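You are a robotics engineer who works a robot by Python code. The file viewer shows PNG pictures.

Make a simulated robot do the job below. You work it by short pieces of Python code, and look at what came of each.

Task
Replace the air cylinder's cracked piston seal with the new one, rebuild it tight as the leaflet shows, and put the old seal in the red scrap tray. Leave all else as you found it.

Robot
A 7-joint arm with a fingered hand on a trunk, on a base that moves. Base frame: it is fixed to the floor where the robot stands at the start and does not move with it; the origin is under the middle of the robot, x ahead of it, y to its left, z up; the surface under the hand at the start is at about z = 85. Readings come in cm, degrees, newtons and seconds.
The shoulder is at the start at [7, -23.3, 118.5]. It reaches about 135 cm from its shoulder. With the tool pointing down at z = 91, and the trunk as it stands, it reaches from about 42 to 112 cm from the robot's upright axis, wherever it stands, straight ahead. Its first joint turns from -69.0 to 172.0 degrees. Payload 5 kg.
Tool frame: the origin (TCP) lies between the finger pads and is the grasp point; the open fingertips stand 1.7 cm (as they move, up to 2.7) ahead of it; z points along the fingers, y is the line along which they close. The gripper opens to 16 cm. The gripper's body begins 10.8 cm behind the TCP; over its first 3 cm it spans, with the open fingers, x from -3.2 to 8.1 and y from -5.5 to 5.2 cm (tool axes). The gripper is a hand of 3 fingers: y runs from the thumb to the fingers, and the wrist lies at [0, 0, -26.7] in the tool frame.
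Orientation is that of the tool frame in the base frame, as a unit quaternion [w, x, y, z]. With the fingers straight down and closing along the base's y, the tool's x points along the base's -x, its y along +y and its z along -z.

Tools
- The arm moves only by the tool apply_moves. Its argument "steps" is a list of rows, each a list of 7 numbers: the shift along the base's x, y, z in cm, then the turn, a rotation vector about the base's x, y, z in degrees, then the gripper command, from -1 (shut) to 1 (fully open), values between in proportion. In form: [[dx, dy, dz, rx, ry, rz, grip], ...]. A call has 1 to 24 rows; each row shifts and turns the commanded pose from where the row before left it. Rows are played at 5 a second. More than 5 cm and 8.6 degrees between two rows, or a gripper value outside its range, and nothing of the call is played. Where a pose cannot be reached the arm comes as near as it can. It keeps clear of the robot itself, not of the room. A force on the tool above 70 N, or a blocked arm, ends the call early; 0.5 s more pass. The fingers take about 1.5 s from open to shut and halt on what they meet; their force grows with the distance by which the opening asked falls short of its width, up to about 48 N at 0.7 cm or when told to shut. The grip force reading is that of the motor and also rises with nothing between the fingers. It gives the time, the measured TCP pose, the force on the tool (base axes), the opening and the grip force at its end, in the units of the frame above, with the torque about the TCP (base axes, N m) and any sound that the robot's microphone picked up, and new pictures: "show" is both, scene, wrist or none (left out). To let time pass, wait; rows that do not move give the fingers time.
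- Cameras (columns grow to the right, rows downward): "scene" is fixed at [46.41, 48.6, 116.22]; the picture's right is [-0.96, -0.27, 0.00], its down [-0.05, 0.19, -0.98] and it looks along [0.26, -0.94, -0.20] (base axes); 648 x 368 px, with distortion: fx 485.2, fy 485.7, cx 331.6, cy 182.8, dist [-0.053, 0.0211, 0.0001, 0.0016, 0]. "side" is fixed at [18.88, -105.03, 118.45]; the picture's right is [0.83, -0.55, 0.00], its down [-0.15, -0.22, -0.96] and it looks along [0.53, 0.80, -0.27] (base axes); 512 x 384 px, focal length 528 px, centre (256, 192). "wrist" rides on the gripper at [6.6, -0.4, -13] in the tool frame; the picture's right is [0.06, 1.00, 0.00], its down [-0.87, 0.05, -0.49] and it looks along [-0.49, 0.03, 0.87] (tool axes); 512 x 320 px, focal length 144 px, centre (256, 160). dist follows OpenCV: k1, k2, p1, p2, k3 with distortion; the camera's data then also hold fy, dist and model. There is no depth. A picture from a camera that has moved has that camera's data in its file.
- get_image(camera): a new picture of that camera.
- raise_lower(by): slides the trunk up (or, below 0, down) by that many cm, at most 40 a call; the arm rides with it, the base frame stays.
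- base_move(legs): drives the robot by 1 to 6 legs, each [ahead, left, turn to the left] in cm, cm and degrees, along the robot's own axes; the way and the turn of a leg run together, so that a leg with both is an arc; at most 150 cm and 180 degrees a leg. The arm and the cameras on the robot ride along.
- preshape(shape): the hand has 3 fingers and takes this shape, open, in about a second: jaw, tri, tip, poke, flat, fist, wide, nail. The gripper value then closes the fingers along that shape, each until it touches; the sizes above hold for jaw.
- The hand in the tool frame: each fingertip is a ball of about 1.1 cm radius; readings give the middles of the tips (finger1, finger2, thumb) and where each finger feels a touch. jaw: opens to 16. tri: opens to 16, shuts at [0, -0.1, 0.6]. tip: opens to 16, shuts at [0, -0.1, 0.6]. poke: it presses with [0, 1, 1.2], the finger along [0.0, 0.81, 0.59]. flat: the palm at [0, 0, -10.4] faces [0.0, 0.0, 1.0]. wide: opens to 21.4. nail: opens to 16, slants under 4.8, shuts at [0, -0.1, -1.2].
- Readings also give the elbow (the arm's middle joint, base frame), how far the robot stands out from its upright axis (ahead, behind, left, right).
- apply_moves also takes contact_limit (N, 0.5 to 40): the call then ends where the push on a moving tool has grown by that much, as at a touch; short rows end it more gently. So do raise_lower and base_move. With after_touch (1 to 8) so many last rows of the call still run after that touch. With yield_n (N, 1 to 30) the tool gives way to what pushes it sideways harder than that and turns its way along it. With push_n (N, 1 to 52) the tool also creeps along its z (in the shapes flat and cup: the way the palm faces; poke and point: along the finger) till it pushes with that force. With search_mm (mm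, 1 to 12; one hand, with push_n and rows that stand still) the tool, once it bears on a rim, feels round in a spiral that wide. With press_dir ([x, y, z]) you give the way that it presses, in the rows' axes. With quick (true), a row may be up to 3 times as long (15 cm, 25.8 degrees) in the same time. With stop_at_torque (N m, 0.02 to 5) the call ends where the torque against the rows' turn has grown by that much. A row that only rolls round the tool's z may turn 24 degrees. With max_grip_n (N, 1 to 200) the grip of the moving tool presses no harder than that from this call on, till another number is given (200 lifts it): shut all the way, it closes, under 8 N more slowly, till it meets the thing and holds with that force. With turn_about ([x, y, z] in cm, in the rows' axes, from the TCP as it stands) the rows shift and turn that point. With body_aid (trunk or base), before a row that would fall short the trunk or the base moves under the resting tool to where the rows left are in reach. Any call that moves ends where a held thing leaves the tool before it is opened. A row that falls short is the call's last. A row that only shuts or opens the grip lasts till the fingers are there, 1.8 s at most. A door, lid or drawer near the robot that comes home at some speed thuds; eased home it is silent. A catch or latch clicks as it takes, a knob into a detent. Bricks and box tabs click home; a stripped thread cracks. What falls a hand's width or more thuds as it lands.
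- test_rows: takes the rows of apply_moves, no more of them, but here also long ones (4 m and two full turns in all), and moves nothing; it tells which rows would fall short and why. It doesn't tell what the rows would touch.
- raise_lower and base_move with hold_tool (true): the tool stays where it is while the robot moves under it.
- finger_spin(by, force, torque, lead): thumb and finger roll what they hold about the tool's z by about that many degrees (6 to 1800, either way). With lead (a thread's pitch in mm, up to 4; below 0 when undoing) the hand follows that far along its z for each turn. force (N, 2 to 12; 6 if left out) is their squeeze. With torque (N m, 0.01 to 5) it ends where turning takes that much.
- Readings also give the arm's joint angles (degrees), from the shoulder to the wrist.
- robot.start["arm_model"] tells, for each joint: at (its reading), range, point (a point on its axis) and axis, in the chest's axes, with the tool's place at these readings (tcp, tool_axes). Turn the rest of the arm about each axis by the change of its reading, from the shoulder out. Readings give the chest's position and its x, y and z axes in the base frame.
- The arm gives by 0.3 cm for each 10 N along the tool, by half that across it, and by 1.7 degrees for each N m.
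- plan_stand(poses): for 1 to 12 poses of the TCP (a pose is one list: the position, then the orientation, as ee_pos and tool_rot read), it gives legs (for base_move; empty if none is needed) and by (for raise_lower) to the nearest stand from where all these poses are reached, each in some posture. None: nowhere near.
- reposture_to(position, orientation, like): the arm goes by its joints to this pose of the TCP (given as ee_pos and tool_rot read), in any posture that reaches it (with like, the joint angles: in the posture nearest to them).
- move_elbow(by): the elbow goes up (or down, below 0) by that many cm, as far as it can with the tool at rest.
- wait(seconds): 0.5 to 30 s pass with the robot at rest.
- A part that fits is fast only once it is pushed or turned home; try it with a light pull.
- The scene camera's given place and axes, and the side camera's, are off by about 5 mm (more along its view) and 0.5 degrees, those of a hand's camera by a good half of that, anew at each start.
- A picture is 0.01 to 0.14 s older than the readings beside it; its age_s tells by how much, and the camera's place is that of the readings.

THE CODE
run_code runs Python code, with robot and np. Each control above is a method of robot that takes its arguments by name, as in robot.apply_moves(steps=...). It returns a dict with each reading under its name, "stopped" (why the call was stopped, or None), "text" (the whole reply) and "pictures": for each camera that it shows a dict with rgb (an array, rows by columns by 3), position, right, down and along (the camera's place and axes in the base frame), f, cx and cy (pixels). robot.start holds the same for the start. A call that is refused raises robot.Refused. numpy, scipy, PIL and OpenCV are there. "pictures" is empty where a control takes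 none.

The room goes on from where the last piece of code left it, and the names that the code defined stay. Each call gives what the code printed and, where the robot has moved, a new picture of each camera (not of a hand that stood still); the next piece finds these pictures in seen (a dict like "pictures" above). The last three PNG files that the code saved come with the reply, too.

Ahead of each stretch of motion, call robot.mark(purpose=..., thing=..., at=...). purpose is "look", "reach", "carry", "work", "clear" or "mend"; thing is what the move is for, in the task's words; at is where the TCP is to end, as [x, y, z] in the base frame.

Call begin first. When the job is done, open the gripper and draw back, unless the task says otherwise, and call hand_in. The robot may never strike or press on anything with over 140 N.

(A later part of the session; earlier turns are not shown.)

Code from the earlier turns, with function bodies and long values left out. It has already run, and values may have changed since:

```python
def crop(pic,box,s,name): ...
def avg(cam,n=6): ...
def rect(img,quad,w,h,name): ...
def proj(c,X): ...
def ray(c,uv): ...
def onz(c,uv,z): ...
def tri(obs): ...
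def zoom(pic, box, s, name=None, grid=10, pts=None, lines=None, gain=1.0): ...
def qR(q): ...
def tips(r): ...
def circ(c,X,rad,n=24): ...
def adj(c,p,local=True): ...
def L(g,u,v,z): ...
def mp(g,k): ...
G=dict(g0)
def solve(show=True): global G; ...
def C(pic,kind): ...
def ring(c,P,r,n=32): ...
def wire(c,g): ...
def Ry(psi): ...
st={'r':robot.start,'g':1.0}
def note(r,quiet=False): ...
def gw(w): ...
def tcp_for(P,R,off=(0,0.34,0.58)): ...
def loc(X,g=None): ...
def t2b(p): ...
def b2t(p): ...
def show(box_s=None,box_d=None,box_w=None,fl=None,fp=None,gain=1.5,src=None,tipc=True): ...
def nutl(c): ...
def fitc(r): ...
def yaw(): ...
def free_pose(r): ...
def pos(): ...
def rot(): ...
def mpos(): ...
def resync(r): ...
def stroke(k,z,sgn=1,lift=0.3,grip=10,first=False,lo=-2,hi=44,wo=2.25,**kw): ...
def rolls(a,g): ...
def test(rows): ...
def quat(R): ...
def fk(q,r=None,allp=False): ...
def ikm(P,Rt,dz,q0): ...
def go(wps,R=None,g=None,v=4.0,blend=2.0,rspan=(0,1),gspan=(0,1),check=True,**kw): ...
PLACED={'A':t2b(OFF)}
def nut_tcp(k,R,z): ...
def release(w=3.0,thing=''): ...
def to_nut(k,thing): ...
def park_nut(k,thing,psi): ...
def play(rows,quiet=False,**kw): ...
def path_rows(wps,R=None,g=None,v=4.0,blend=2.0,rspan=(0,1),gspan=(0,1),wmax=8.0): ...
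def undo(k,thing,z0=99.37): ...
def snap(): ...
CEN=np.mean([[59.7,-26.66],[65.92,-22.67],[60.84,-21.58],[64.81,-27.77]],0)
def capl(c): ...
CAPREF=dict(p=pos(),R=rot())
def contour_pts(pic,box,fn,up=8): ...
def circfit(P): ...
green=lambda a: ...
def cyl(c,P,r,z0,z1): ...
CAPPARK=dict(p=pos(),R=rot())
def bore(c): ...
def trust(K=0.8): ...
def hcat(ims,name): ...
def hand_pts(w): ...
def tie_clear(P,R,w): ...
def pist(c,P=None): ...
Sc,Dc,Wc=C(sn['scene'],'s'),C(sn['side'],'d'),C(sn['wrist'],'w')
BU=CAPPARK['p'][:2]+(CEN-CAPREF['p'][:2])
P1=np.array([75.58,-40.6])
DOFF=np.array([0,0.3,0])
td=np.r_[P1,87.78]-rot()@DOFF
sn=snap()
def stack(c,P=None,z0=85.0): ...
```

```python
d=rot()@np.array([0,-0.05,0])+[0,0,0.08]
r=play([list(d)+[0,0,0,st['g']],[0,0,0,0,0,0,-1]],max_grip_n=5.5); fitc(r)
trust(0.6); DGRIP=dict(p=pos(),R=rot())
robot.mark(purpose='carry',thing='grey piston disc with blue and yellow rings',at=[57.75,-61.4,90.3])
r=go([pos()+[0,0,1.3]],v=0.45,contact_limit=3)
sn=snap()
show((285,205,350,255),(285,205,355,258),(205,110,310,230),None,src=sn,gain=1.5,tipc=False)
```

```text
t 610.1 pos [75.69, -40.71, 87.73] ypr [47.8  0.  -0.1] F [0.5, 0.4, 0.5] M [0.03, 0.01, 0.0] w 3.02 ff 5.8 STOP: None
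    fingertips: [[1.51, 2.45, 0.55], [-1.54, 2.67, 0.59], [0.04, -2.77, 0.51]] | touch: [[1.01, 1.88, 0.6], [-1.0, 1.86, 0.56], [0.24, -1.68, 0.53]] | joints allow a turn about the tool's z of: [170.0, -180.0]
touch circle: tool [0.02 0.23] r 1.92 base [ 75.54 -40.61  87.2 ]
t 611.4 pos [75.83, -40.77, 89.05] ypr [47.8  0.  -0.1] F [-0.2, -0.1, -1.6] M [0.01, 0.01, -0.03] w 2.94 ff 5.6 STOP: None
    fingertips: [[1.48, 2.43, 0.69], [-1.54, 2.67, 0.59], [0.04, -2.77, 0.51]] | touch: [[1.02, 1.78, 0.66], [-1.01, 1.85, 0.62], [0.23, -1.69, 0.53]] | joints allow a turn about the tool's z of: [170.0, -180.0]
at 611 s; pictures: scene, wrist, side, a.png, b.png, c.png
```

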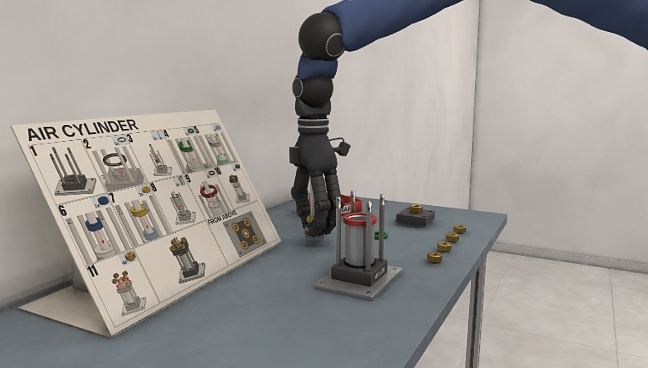

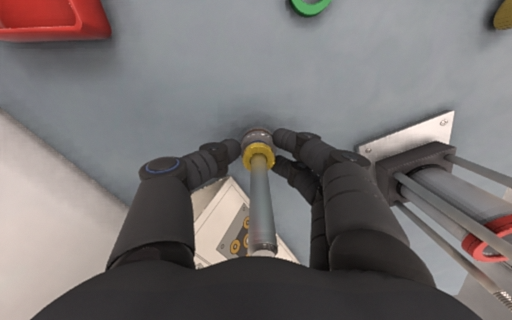

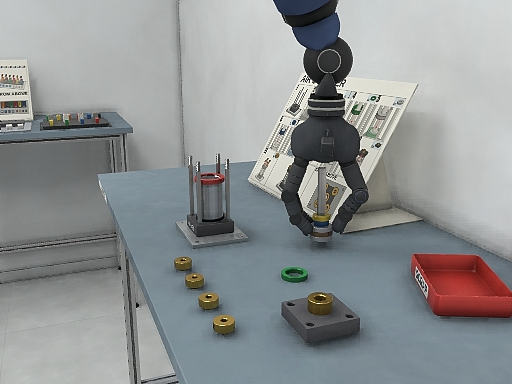

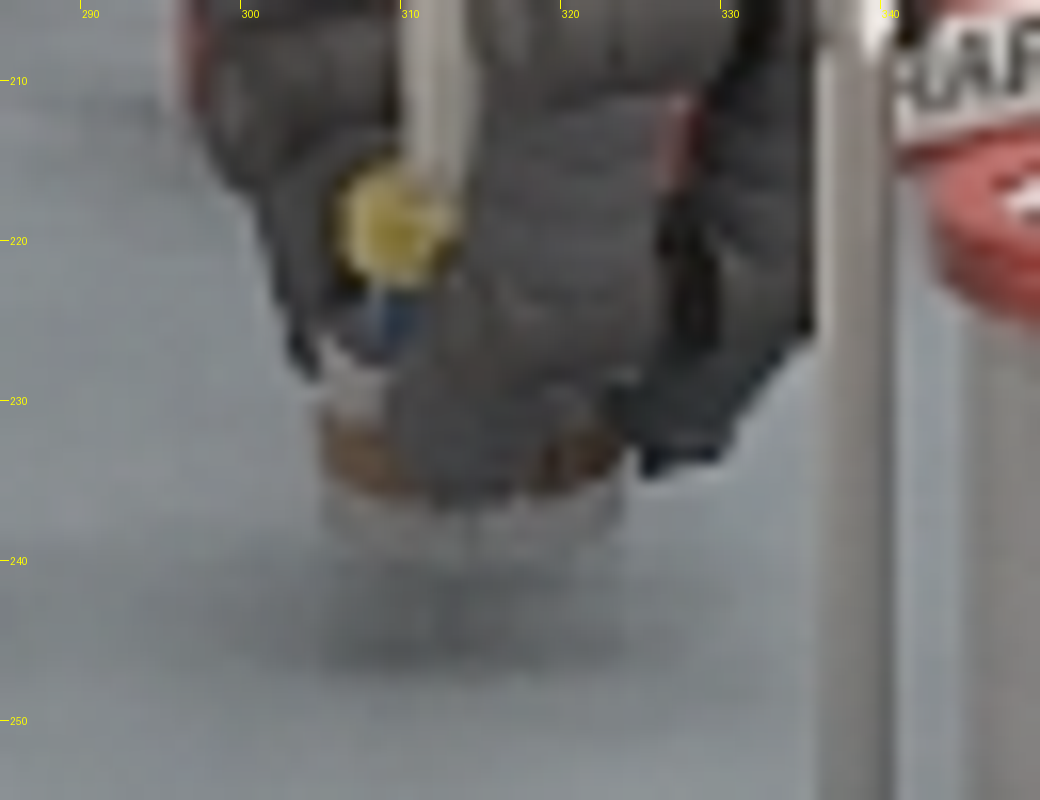

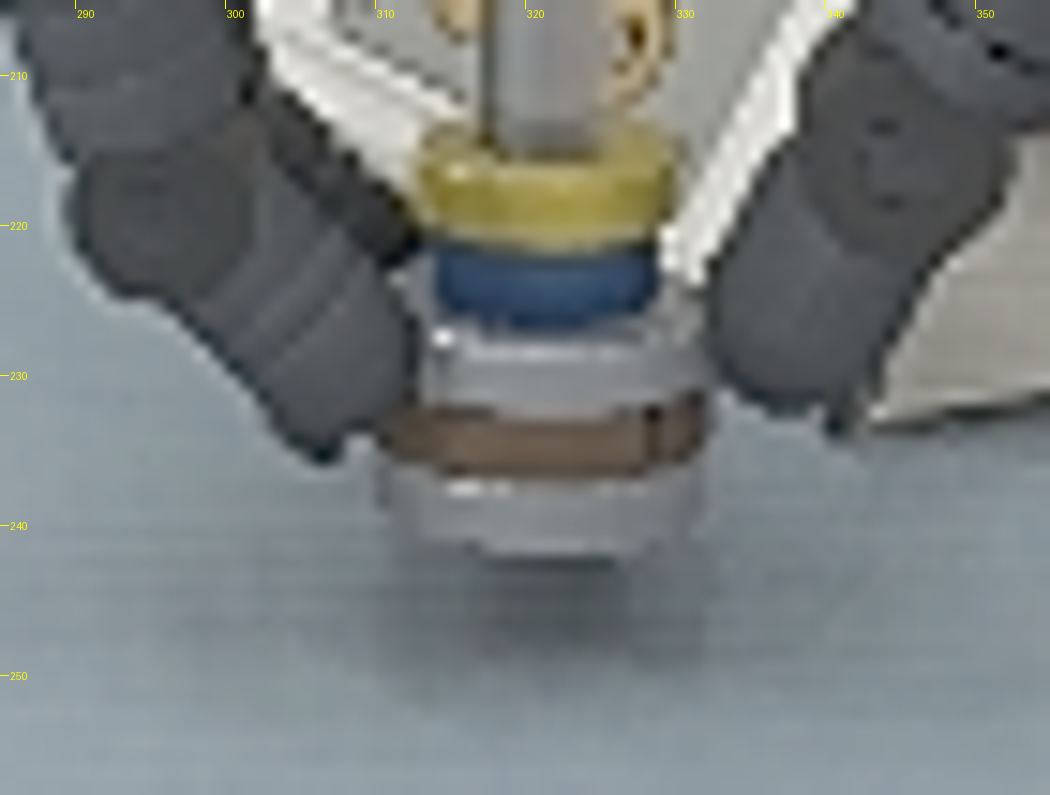

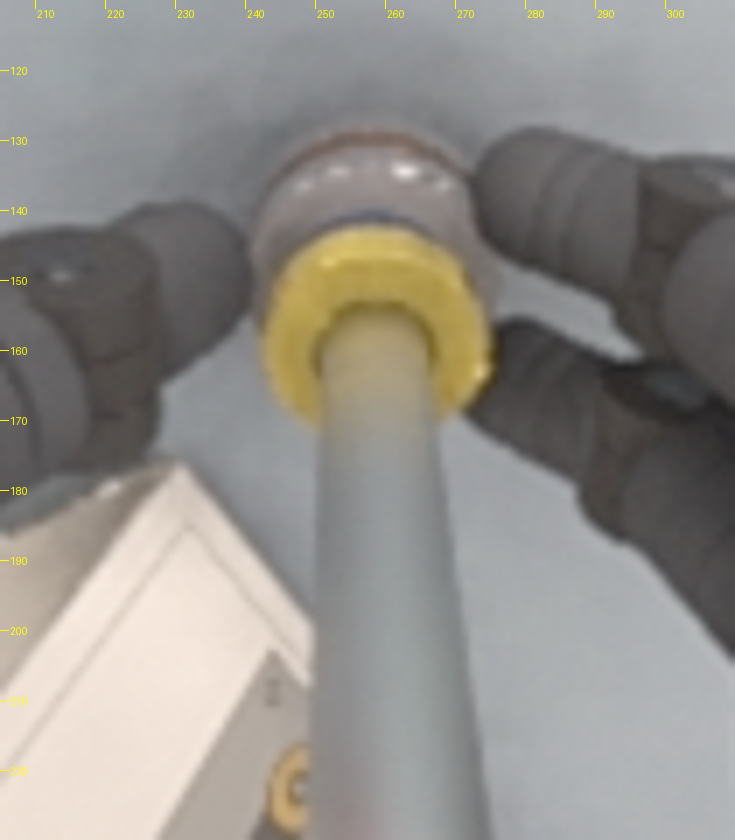

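```python
robot.mark(purpose='mend',thing='piston with its rings',at=list(DGRIP['p']))
trust(0.5)
r=go([DGRIP['p']-[0,0,0.05]],v=0.35,contact_limit=2.5)
r=play([[0,0,0,0,0,0,gw(3.9)]])
sn=snap()
show((285,175,350,255),(285,170,355,258),(205,110,310,260),stack,src=sn,gain=1.5,tipc=False)
```

```text
t 613.0 pos [75.55, -40.78, 87.82] ypr [47.8  0.  -0.1] F [0.0, 0.8, 0.2] M [0.0, 0.0, -0.01] w 2.94 ff 5.5 STOP: None
    fingertips: [[1.48, 2.43, 0.69], [-1.54, 2.67, 0.59], [0.04, -2.77, 0.51]] | touch: [[0.95, 1.78, 0.74], [-0.98, 1.88, 0.59], [0.19, -1.72, 0.5]] | joints allow a turn about the tool's z of: [170.0, -180.0]
t 613.9 pos [75.54, -40.8, 87.81] ypr [47.8  0.  -0.1] F [0.4, -0.3, -0.1] M [-0.01, -0.02, 0.01] w 3.75 ff 0.0 STOP: None
    mean force: [0.41, -0.15, 0.21] | fingertips: [[1.57, 3.02, 0.67], [-1.42, 3.02, 0.61], [0.01, -3.31, 0.51]] | joints allow a turn about the tool's z of: [170.0, -180.0]
at 614 s; pictures: scene, wrist, side, a.png, b.png, c.png
```

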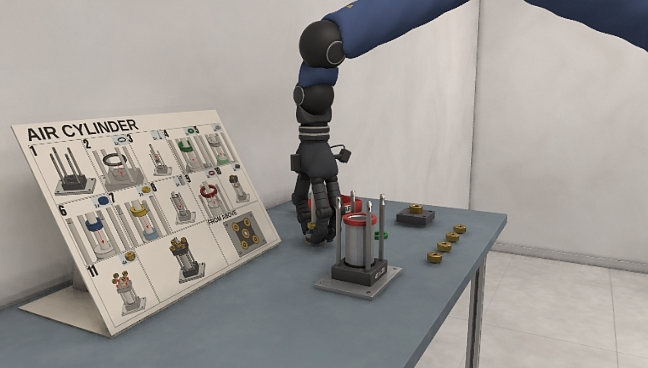

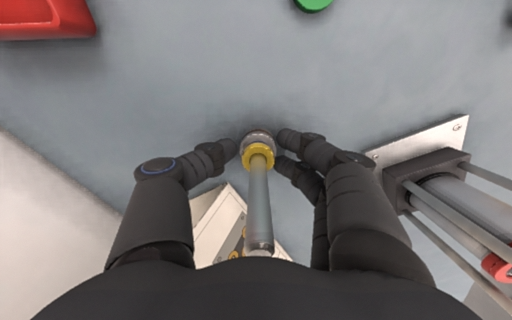

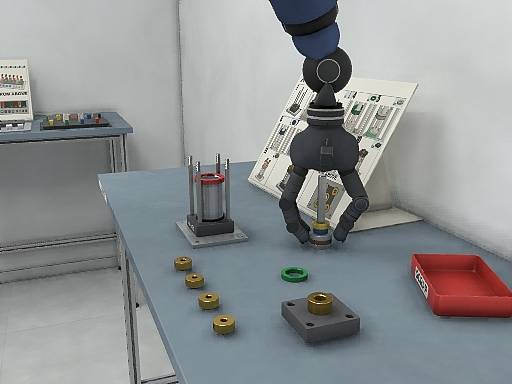

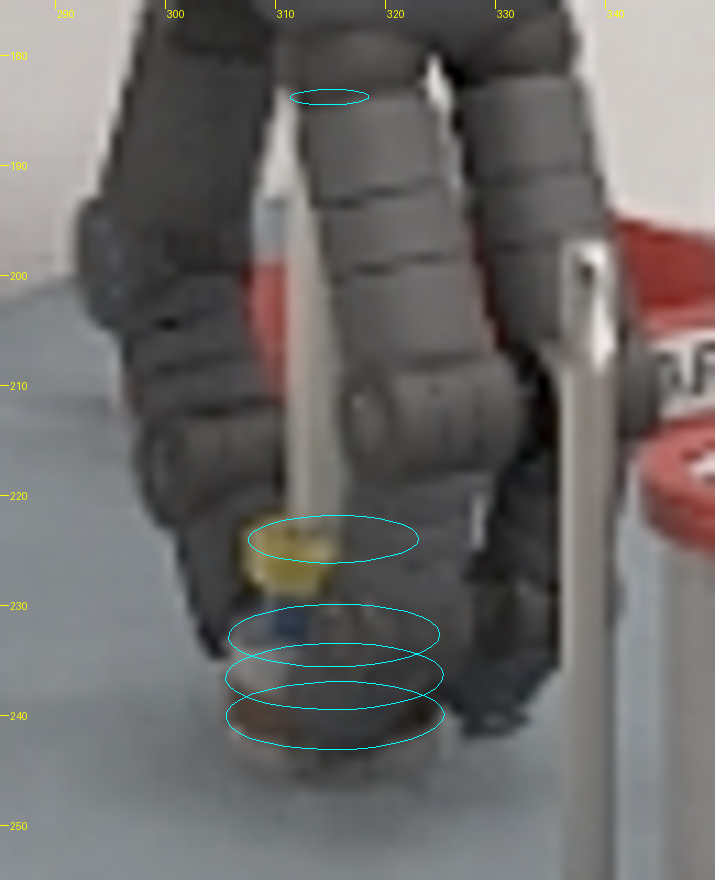

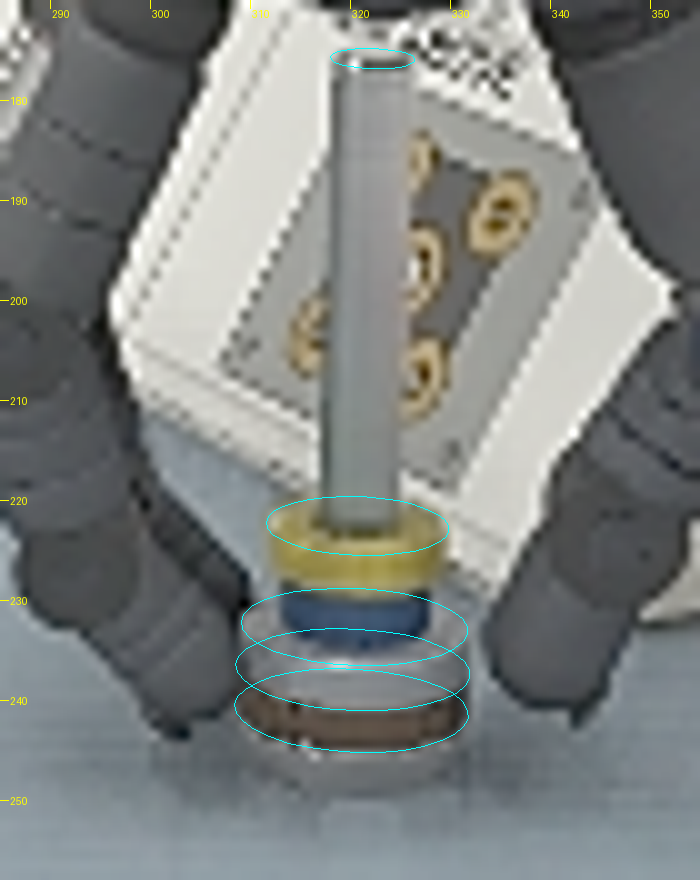

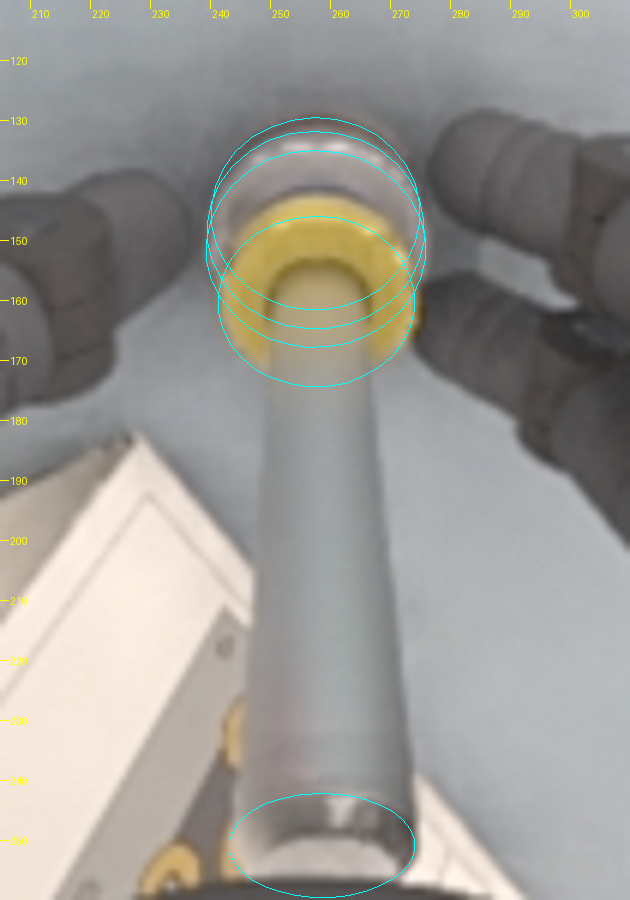

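```python
P1=np.array([75.48,-40.66]); trust(0.7)
ty=np.r_[P1,89.3]-rot()@np.array([0,0.27,0])
robot.mark(purpose='reach',thing='yellow bumper ring',at=list(ty))
r=go([ty],v=0.6)
r=play([[0,0,0,0,0,0,-1]],max_grip_n=5.5); fitc(r)
trust(0.6); YGRIP=dict(p=pos(),R=rot())
robot.mark(purpose='carry',thing='yellow bumper ring',at=list(L(G,14,-20,86.9)))
r=go([pos()+[0,0,0.9]],v=0.35,contact_limit=3)
sn=snap()
show((285,205,350,255),(285,205,355,258),(205,110,310,230),stack,src=sn,gain=1.5,tipc=False)
```

```text
t 615.1 pos [75.61, -40.79, 89.17] ypr [47.8  0.  -0.1] F [0.0, -0.1, 0.0] M [0.0, 0.03, -0.01] w 3.79 ff 0.1 STOP: None
    fingertips: [[1.57, 3.02, 0.67], [-1.42, 3.02, 0.61], [0.01, -3.31, 0.51]] | joints allow a turn about the tool's z of: [170.0, -180.0]
t 616.4 pos [75.6, -40.81, 89.15] ypr [47.8  0.1  0. ] F [-0.1, -1.0, 0.4] M [0.0, 0.01, -0.01] w 1.8 ff 5.4 STOP: None
    mean force: [-0.34, 0.17, 0.06] | fingertips: [[1.48, 1.95, 0.65], [-1.54, 2.09, 0.56], [0.03, -2.09, 0.48]] | touch: [[0.97, 1.52, 1.13], [-0.98, 1.58, 1.01], [-0.03, -1.11, 0.57]] | joints allow a turn about the tool's z of: [170.0, -180.0]
touch circle: tool [-0.04  0.4 ] r 1.51 base [ 75.36 -40.52  88.31]
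t 617.7 pos [75.68, -40.79, 90.02] ypr [47.8  0.  -0.1] F [-0.7, 0.6, 0.4] M [-0.02, -0.02, -0.02] w 1.65 ff 5.5 STOP: None
    fingertips: [[1.48, 1.95, 0.65], [-1.48, 2.1, 0.71], [0.03, -2.09, 0.48]] | touch: [[1.01, 1.32, 0.68], [-0.97, 1.36, 0.67], [-0.05, -1.09, 0.52]] | joints allow a turn about the tool's z of: [170.0, -180.0]
at 618 s; pictures: scene, wrist, side, a.png, b.png, c.png
```

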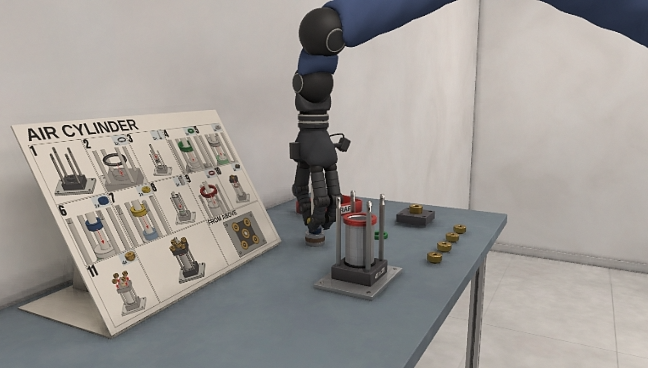

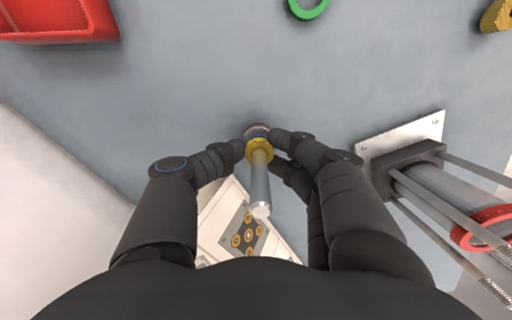

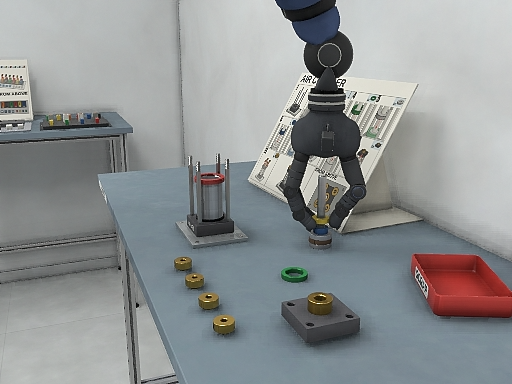

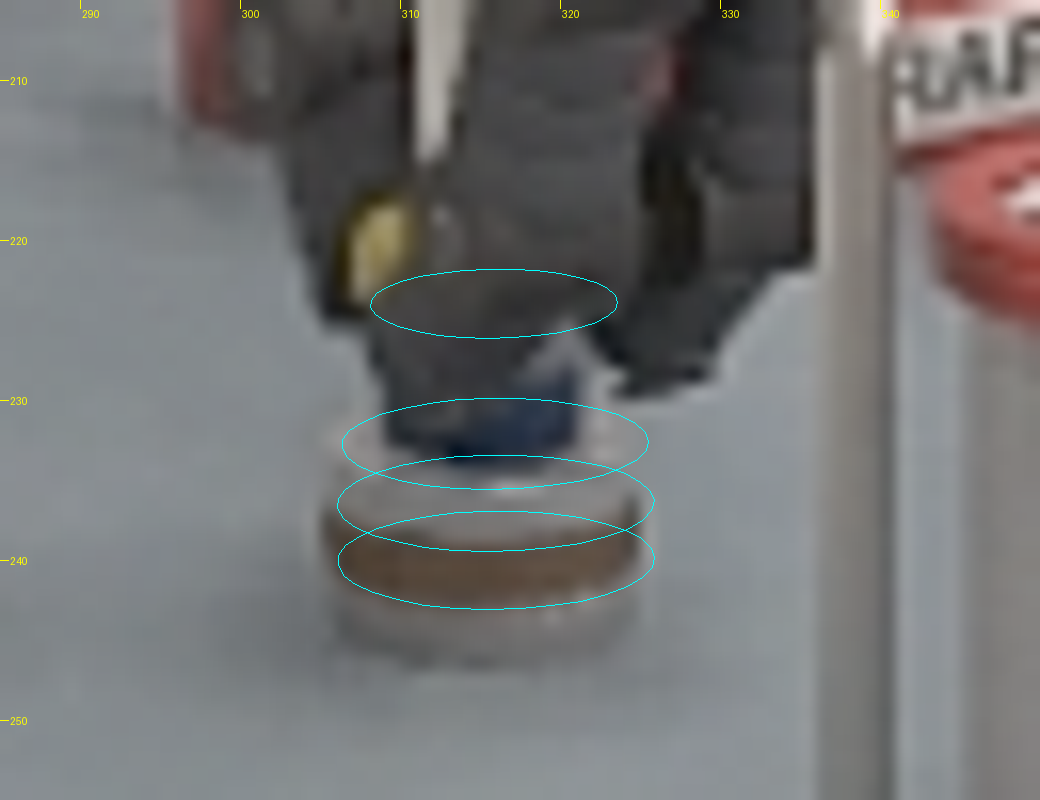

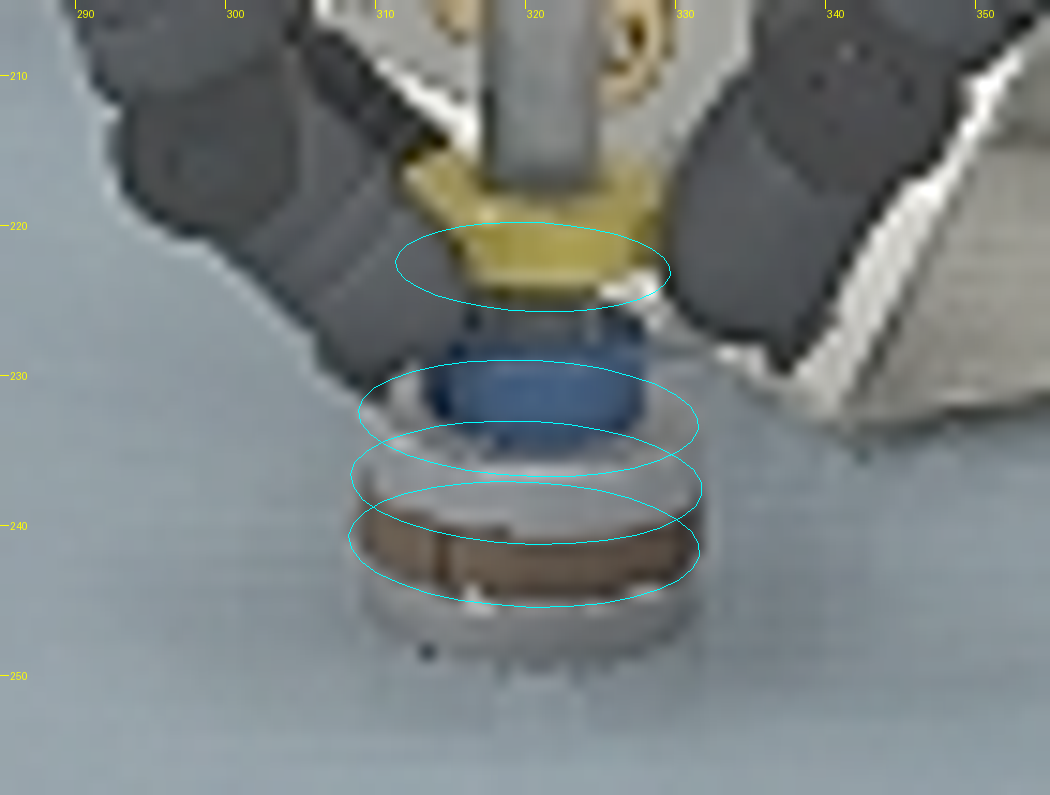

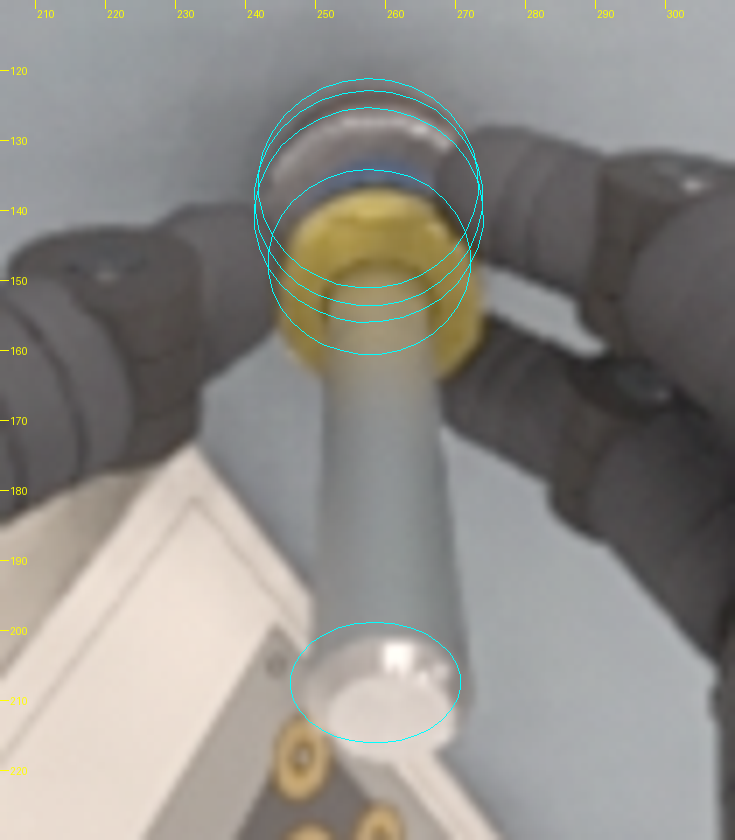

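```python
YW=sn['wrist']
Dc,Sc=C(sn['side'],'d'),C(sn['scene'],'s')
print(PLACED)
zoom(sn['side'],(165,248,245,342),11,'b.png',lines=[ring(Dc,np.r_[PLACED[k][:2],86.5],1.32) for k in 'ACBD'],pts=proj(Dc,[np.r_[PLACED[k][:2],86.5] for k in 'ACBD']))
zoom(sn['scene'],(420,218,475,270),18,'a.png',lines=[ring(Sc,np.r_[PLACED[k][:2],86.5],1.32) for k in 'ACBD'],pts=proj(Sc,[np.r_[PLACED[k][:2],86.5] for k in 'ACBD']))
r=go([[pos()[0],pos()[1],99.0]],v=0.9,contact_limit=2)
zoom(robot.get_image(camera='wrist')['pictures']['wrist'],(225,105,295,185),12,'c.png',gain=1.3)
```

```text
{'A': array([ 51.57, -36.41,  86.95]), 'C': array([ 50.03, -43.13,  86.82]), 'B': array([ 48.77, -49.17,  86.87]), 'D': array([ 47.39, -55.65,  86.84])}
t 621.9 pos [75.7, -40.69, 99.03] ypr [47.8  0.  -0.1] F [0.2, -0.2, 0.4] M [0.0, 0.02, 0.03] w 1.65 ff 5.7 STOP: None
    fingertips: [[1.48, 1.95, 0.65], [-1.48, 2.1, 0.71], [0.03, -2.09, 0.48]] | touch: [[0.97, 1.29, 0.65], [-1.1, 1.42, 0.76], [0.05, -1.11, 0.57]] | joints allow a turn about the tool's z of: [170.0, -180.0]
at 622 s; pictures: scene, wrist, side, b.png, a.png, c.png
```

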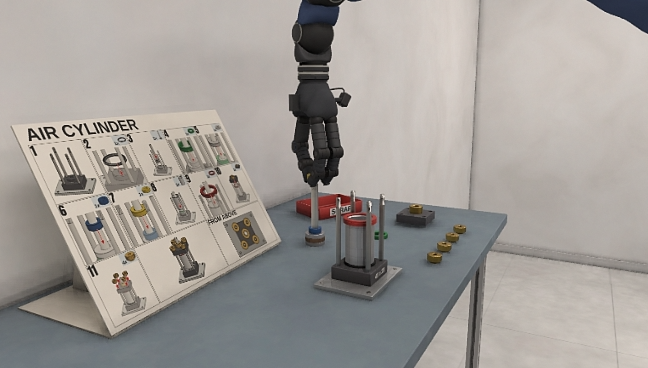

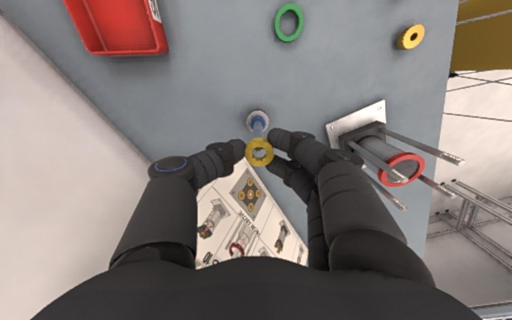

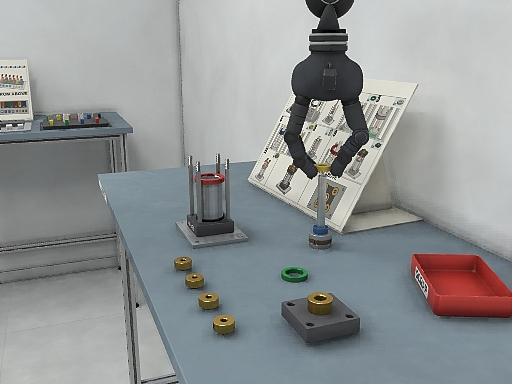

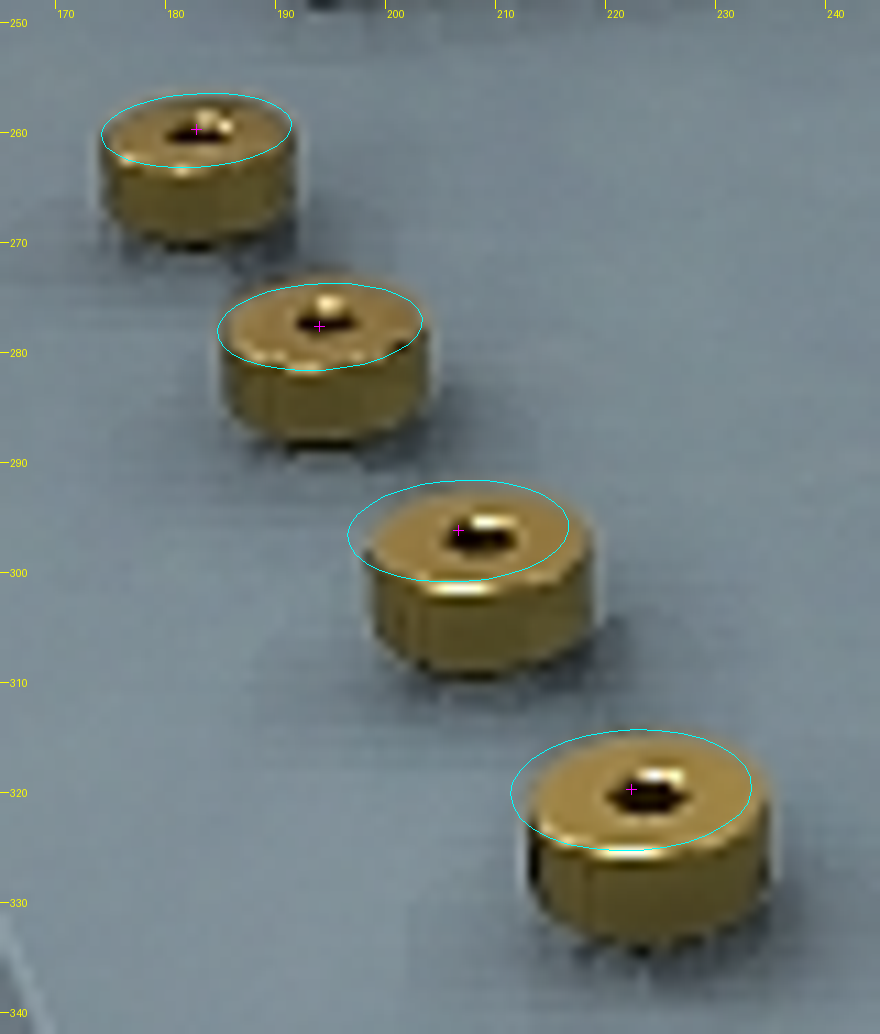

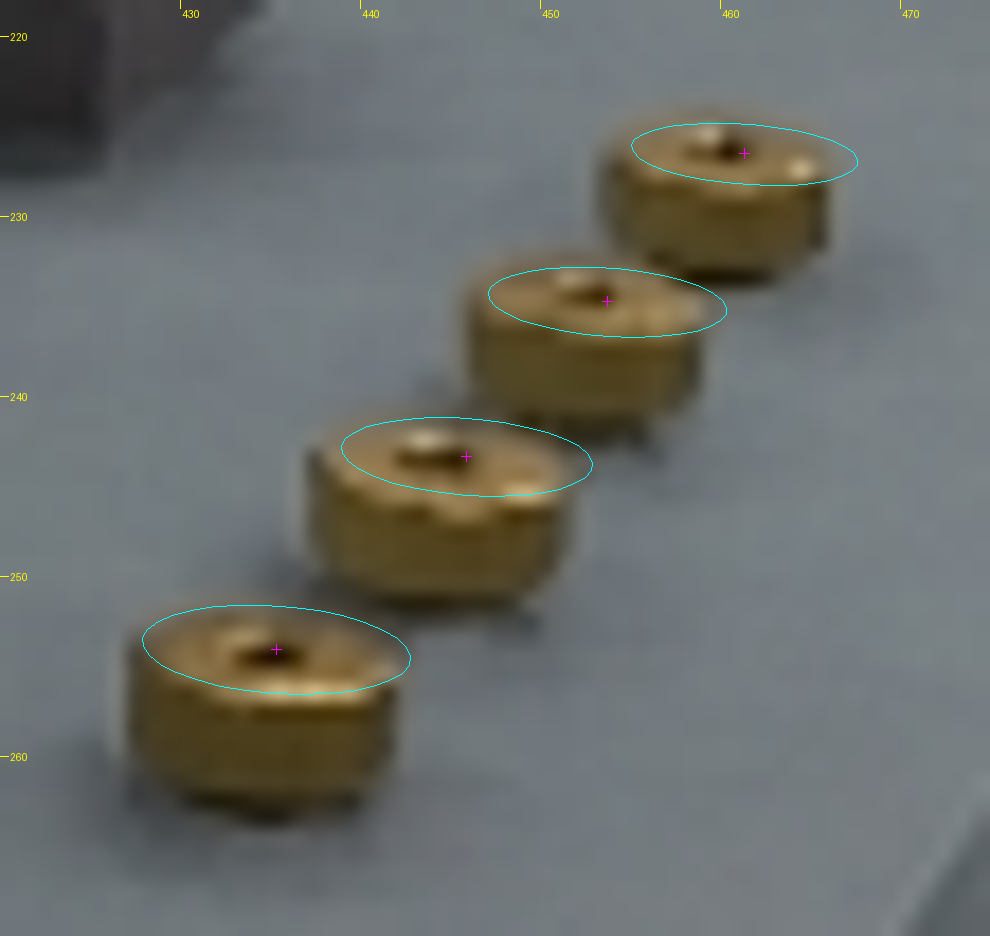

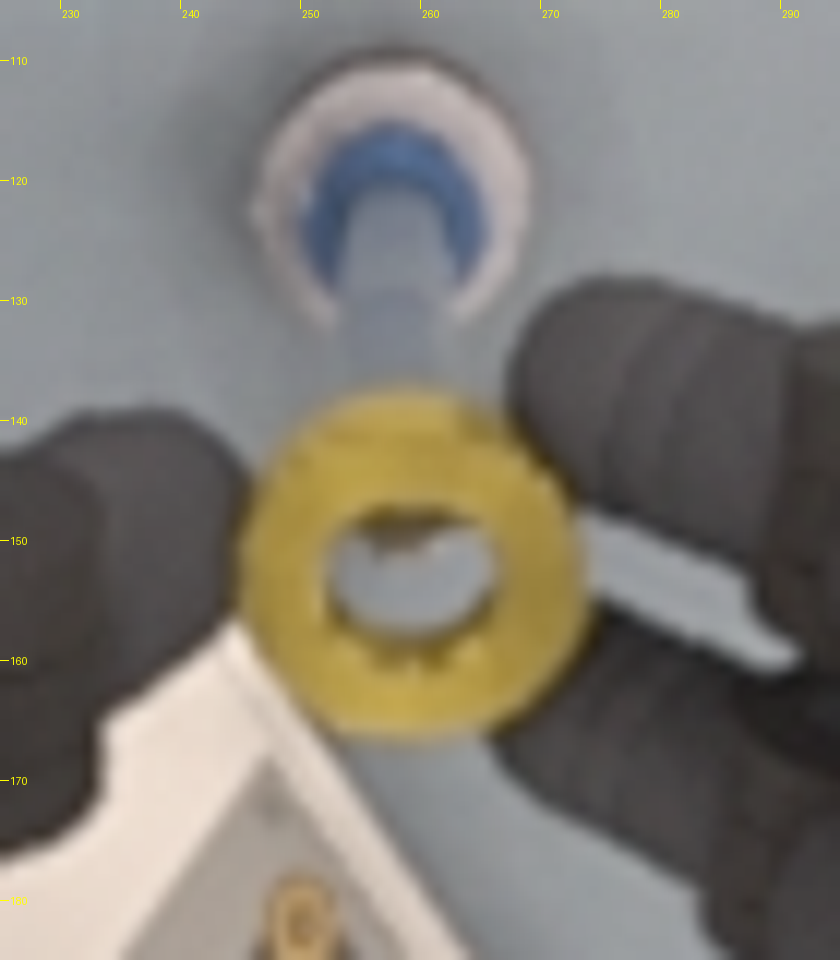

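```python
NP={}
for k,a,b in (('A',(182.9,259.9),(434.5,254.1)),('C',(194.5,276.9),(444.0,243.1)),('B',(208.5,296.5),(452.3,234.1)),('D',(224.0,320.2),(459.8,226.2))):
    X,e=tri([(Dc,a),(Sc,b)]); NP[k]=X; print(k,X,e)
YREF=robot.get_image(camera='wrist')['pictures']['wrist']
trust(0.7); YOFF=np.array([0,0.4,0])
tp=np.r_[NP['A'][:2],87.35]-rot()@YOFF; p=pos()
robot.mark(purpose='carry',thing='yellow bumper ring',at=list(tp))
r=go([[p[0],p[1],101],[tp[0],tp[1],97],tp+[0,0,1.0]],v=3.5,blend=5)
trust(0.5)
r=go([tp-[0,0,.35]],v=0.3,contact_limit=1.8)
trust(0.7); YPARK=dict(p=pos(),R=rot())
sn=snap()
show((405,225,465,275),(155,230,215,280),(225,115,295,185),None,src=sn,gain=1.5,tipc=False)
```

```text
A [ 51.66 -36.34  86.47] [array([ 0.3, -0.2]), array([0.3, 0.2])]
C [ 50.3  -42.92  86.53] [array([ 0.6, -0.4]), array([0.5, 0.3])]
B [ 49.   -49.37  86.52] [array([ 0.4, -0.3]), array([0.3, 0.2])]
D [ 47.63 -55.75  86.48] [array([ 0.6, -0.5]), array([0.4, 0.2])]
t 624.8 pos [51.99, -36.56, 88.47] ypr [47.6 -0.1  0.2] F [0.9, -1.1, 0.8] M [0.01, 0.03, -0.01] w 1.63 ff 5.6 STOP: None
    fingertips: [[1.48, 1.95, 0.65], [-1.43, 2.18, 0.62], [0.03, -2.09, 0.48]] | touch: [[0.96, 1.29, 0.71], [-0.96, 1.4, 0.63], [-0.02, -1.05, 0.49]] | joints allow a turn about the tool's z of: [150.0, -190.0]
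t 626.6 pos [52.03, -36.74, 87.19] ypr [47.6 -0.   0.1] F [-0.4, 0.5, 2.2] M [0.04, 0.03, -0.01] w 1.63 ff 5.3 STOP: stopped in row 6: the force on the tool changed by as much as was asked; the commanded pose now lies on the row's line, as far along as the tool got
    fingertips: [[1.48, 1.95, 0.65], [-1.43, 2.18, 0.62], [0.03, -2.09, 0.48]] | touch: [[0.99, 1.27, 0.68], [-1.02, 1.39, 0.66], [0.01, -1.14, 0.46]] | joints allow a turn about the tool's z of: [150.0, -190.0] | stopped in row 6: the force on the tool changed by as much as was asked; the commanded pose now lies on the row's line, as far along as the tool got
at 627 s; pictures: scene, wrist, side, a.png, b.png, c.png
```

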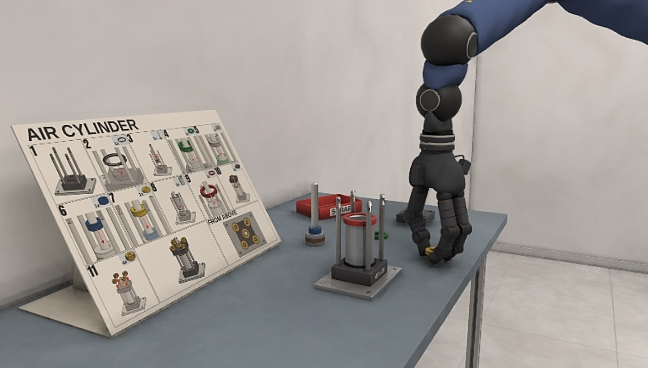

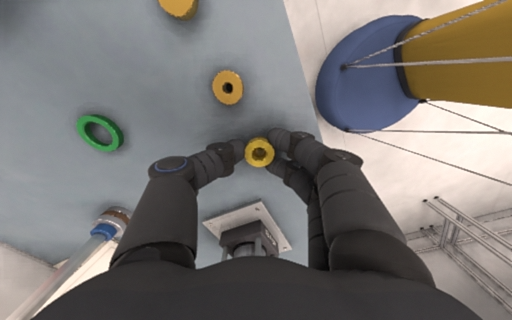

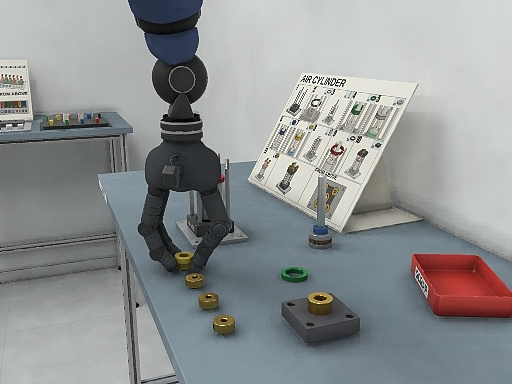

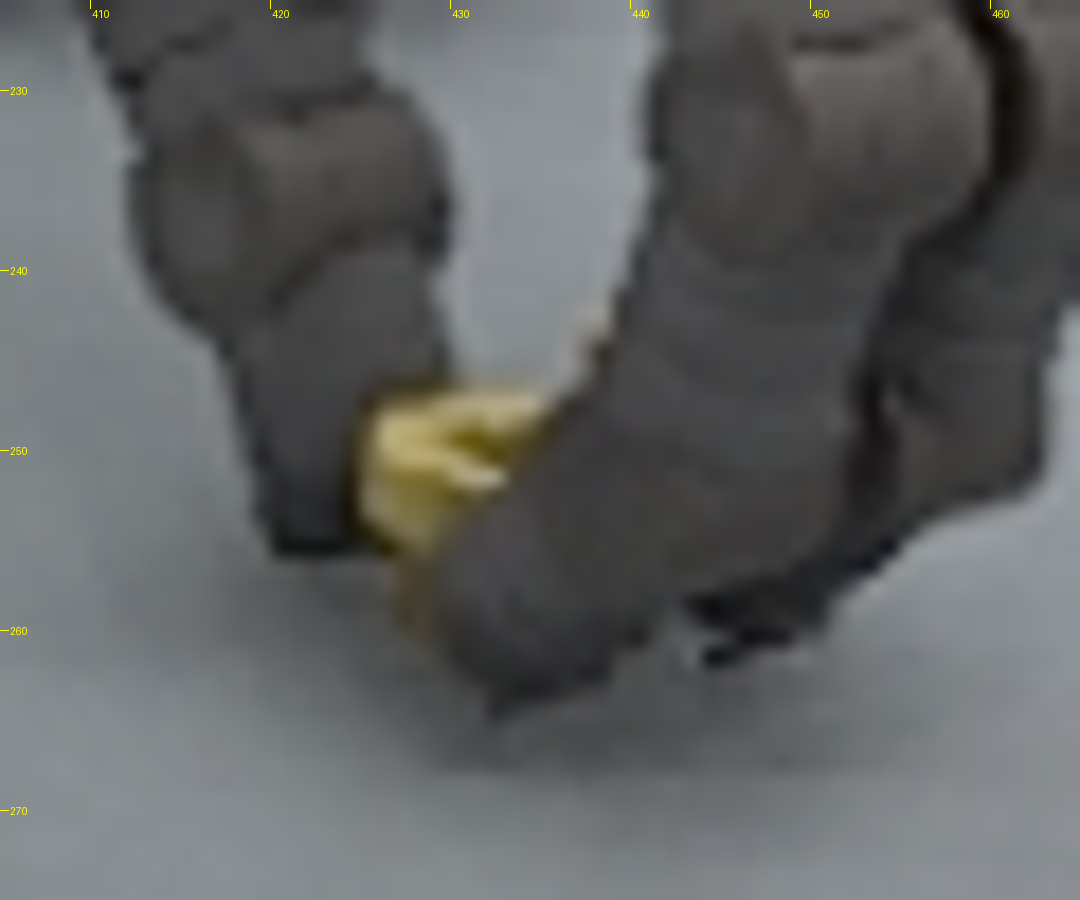

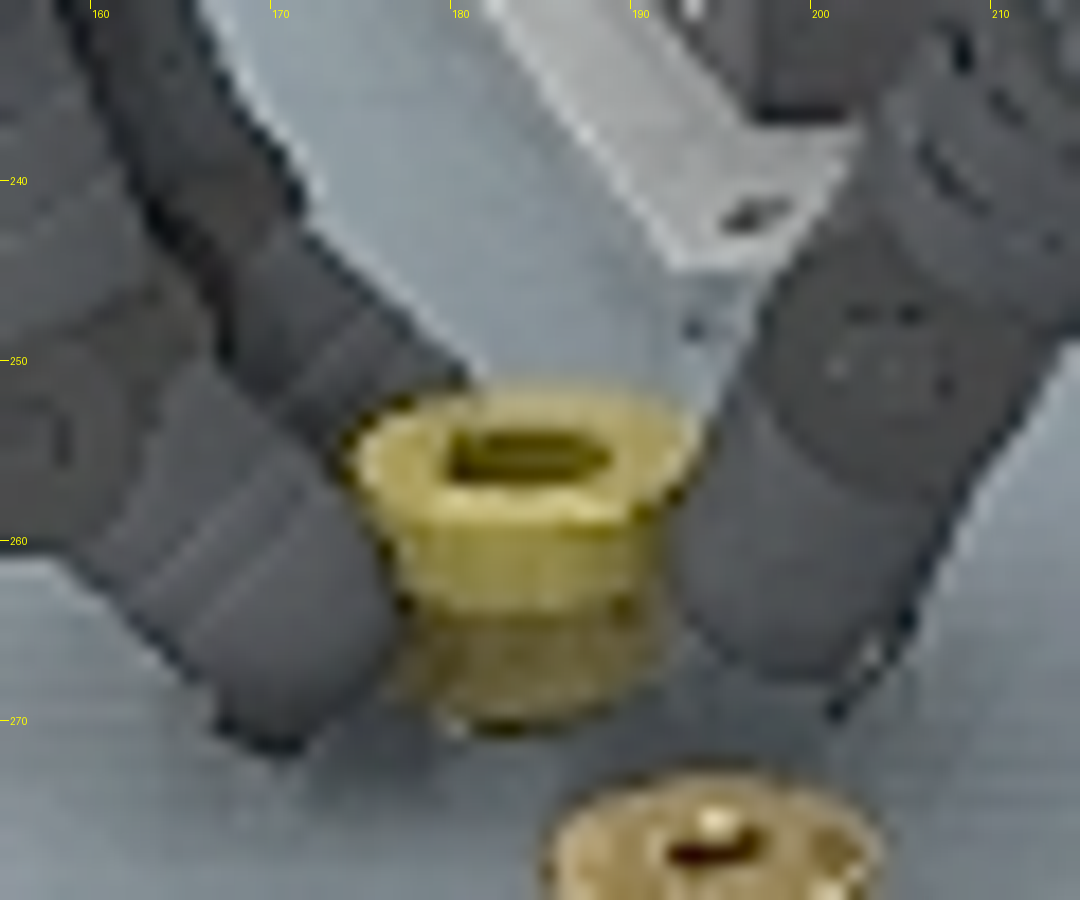

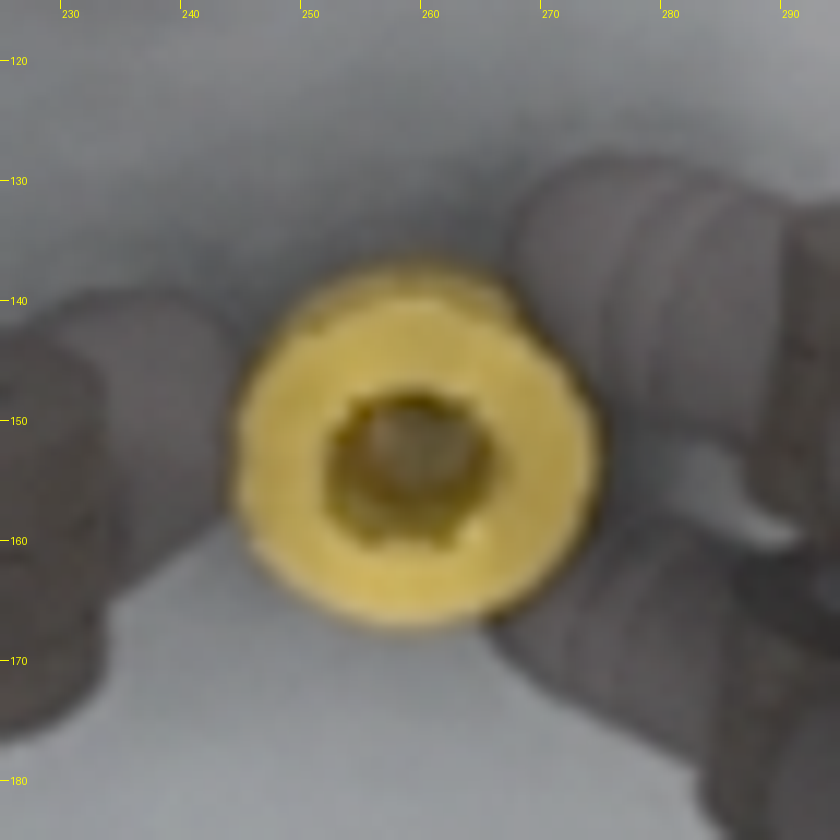

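```python
release(3.2,'yellow bumper ring')
def over_piston(z,off,w,thing,zt,R=None,P=None):
    P=P1 if P is None else P; R=rot() if R is None else R
    t=np.r_[P,z]-R@np.array(off); p=pos()
    robot.mark(purpose='reach',thing=thing,at=[t[0],t[1],zt])
    return go([[p[0],p[1],max(p[2]+4,97)],[t[0],t[1],102.5],t],R,gw(w),v=3.6,blend=5,gspan=(.2,.6))
r=over_piston(99.6,(0,0.33,0),3.2,'blue spacer',89.2)
sn=snap()
def rodfit(sn,ztop=97.3,guess=None):
    pass
show((295,165,335,252),(298,160,340,255),(228,95,292,175),stack,src=sn,gain=1.3,tipc=False)
```

```text
t 631.1 pos [75.7, -40.97, 99.51] ypr [47.6 -0.   0.1] F [-0.2, -0.3, 0.2] M [0.02, 0.0, -0.02] w 3.23 ff 0.0 STOP: None
    fingertips: [[1.52, 2.58, 0.63], [-1.45, 2.66, 0.71], [0.03, -2.87, 0.5]] | joints allow a turn about the tool's z of: [170.0, -180.0]
at 631 s; pictures: scene, wrist, side, a.png, b.png, c.png
```

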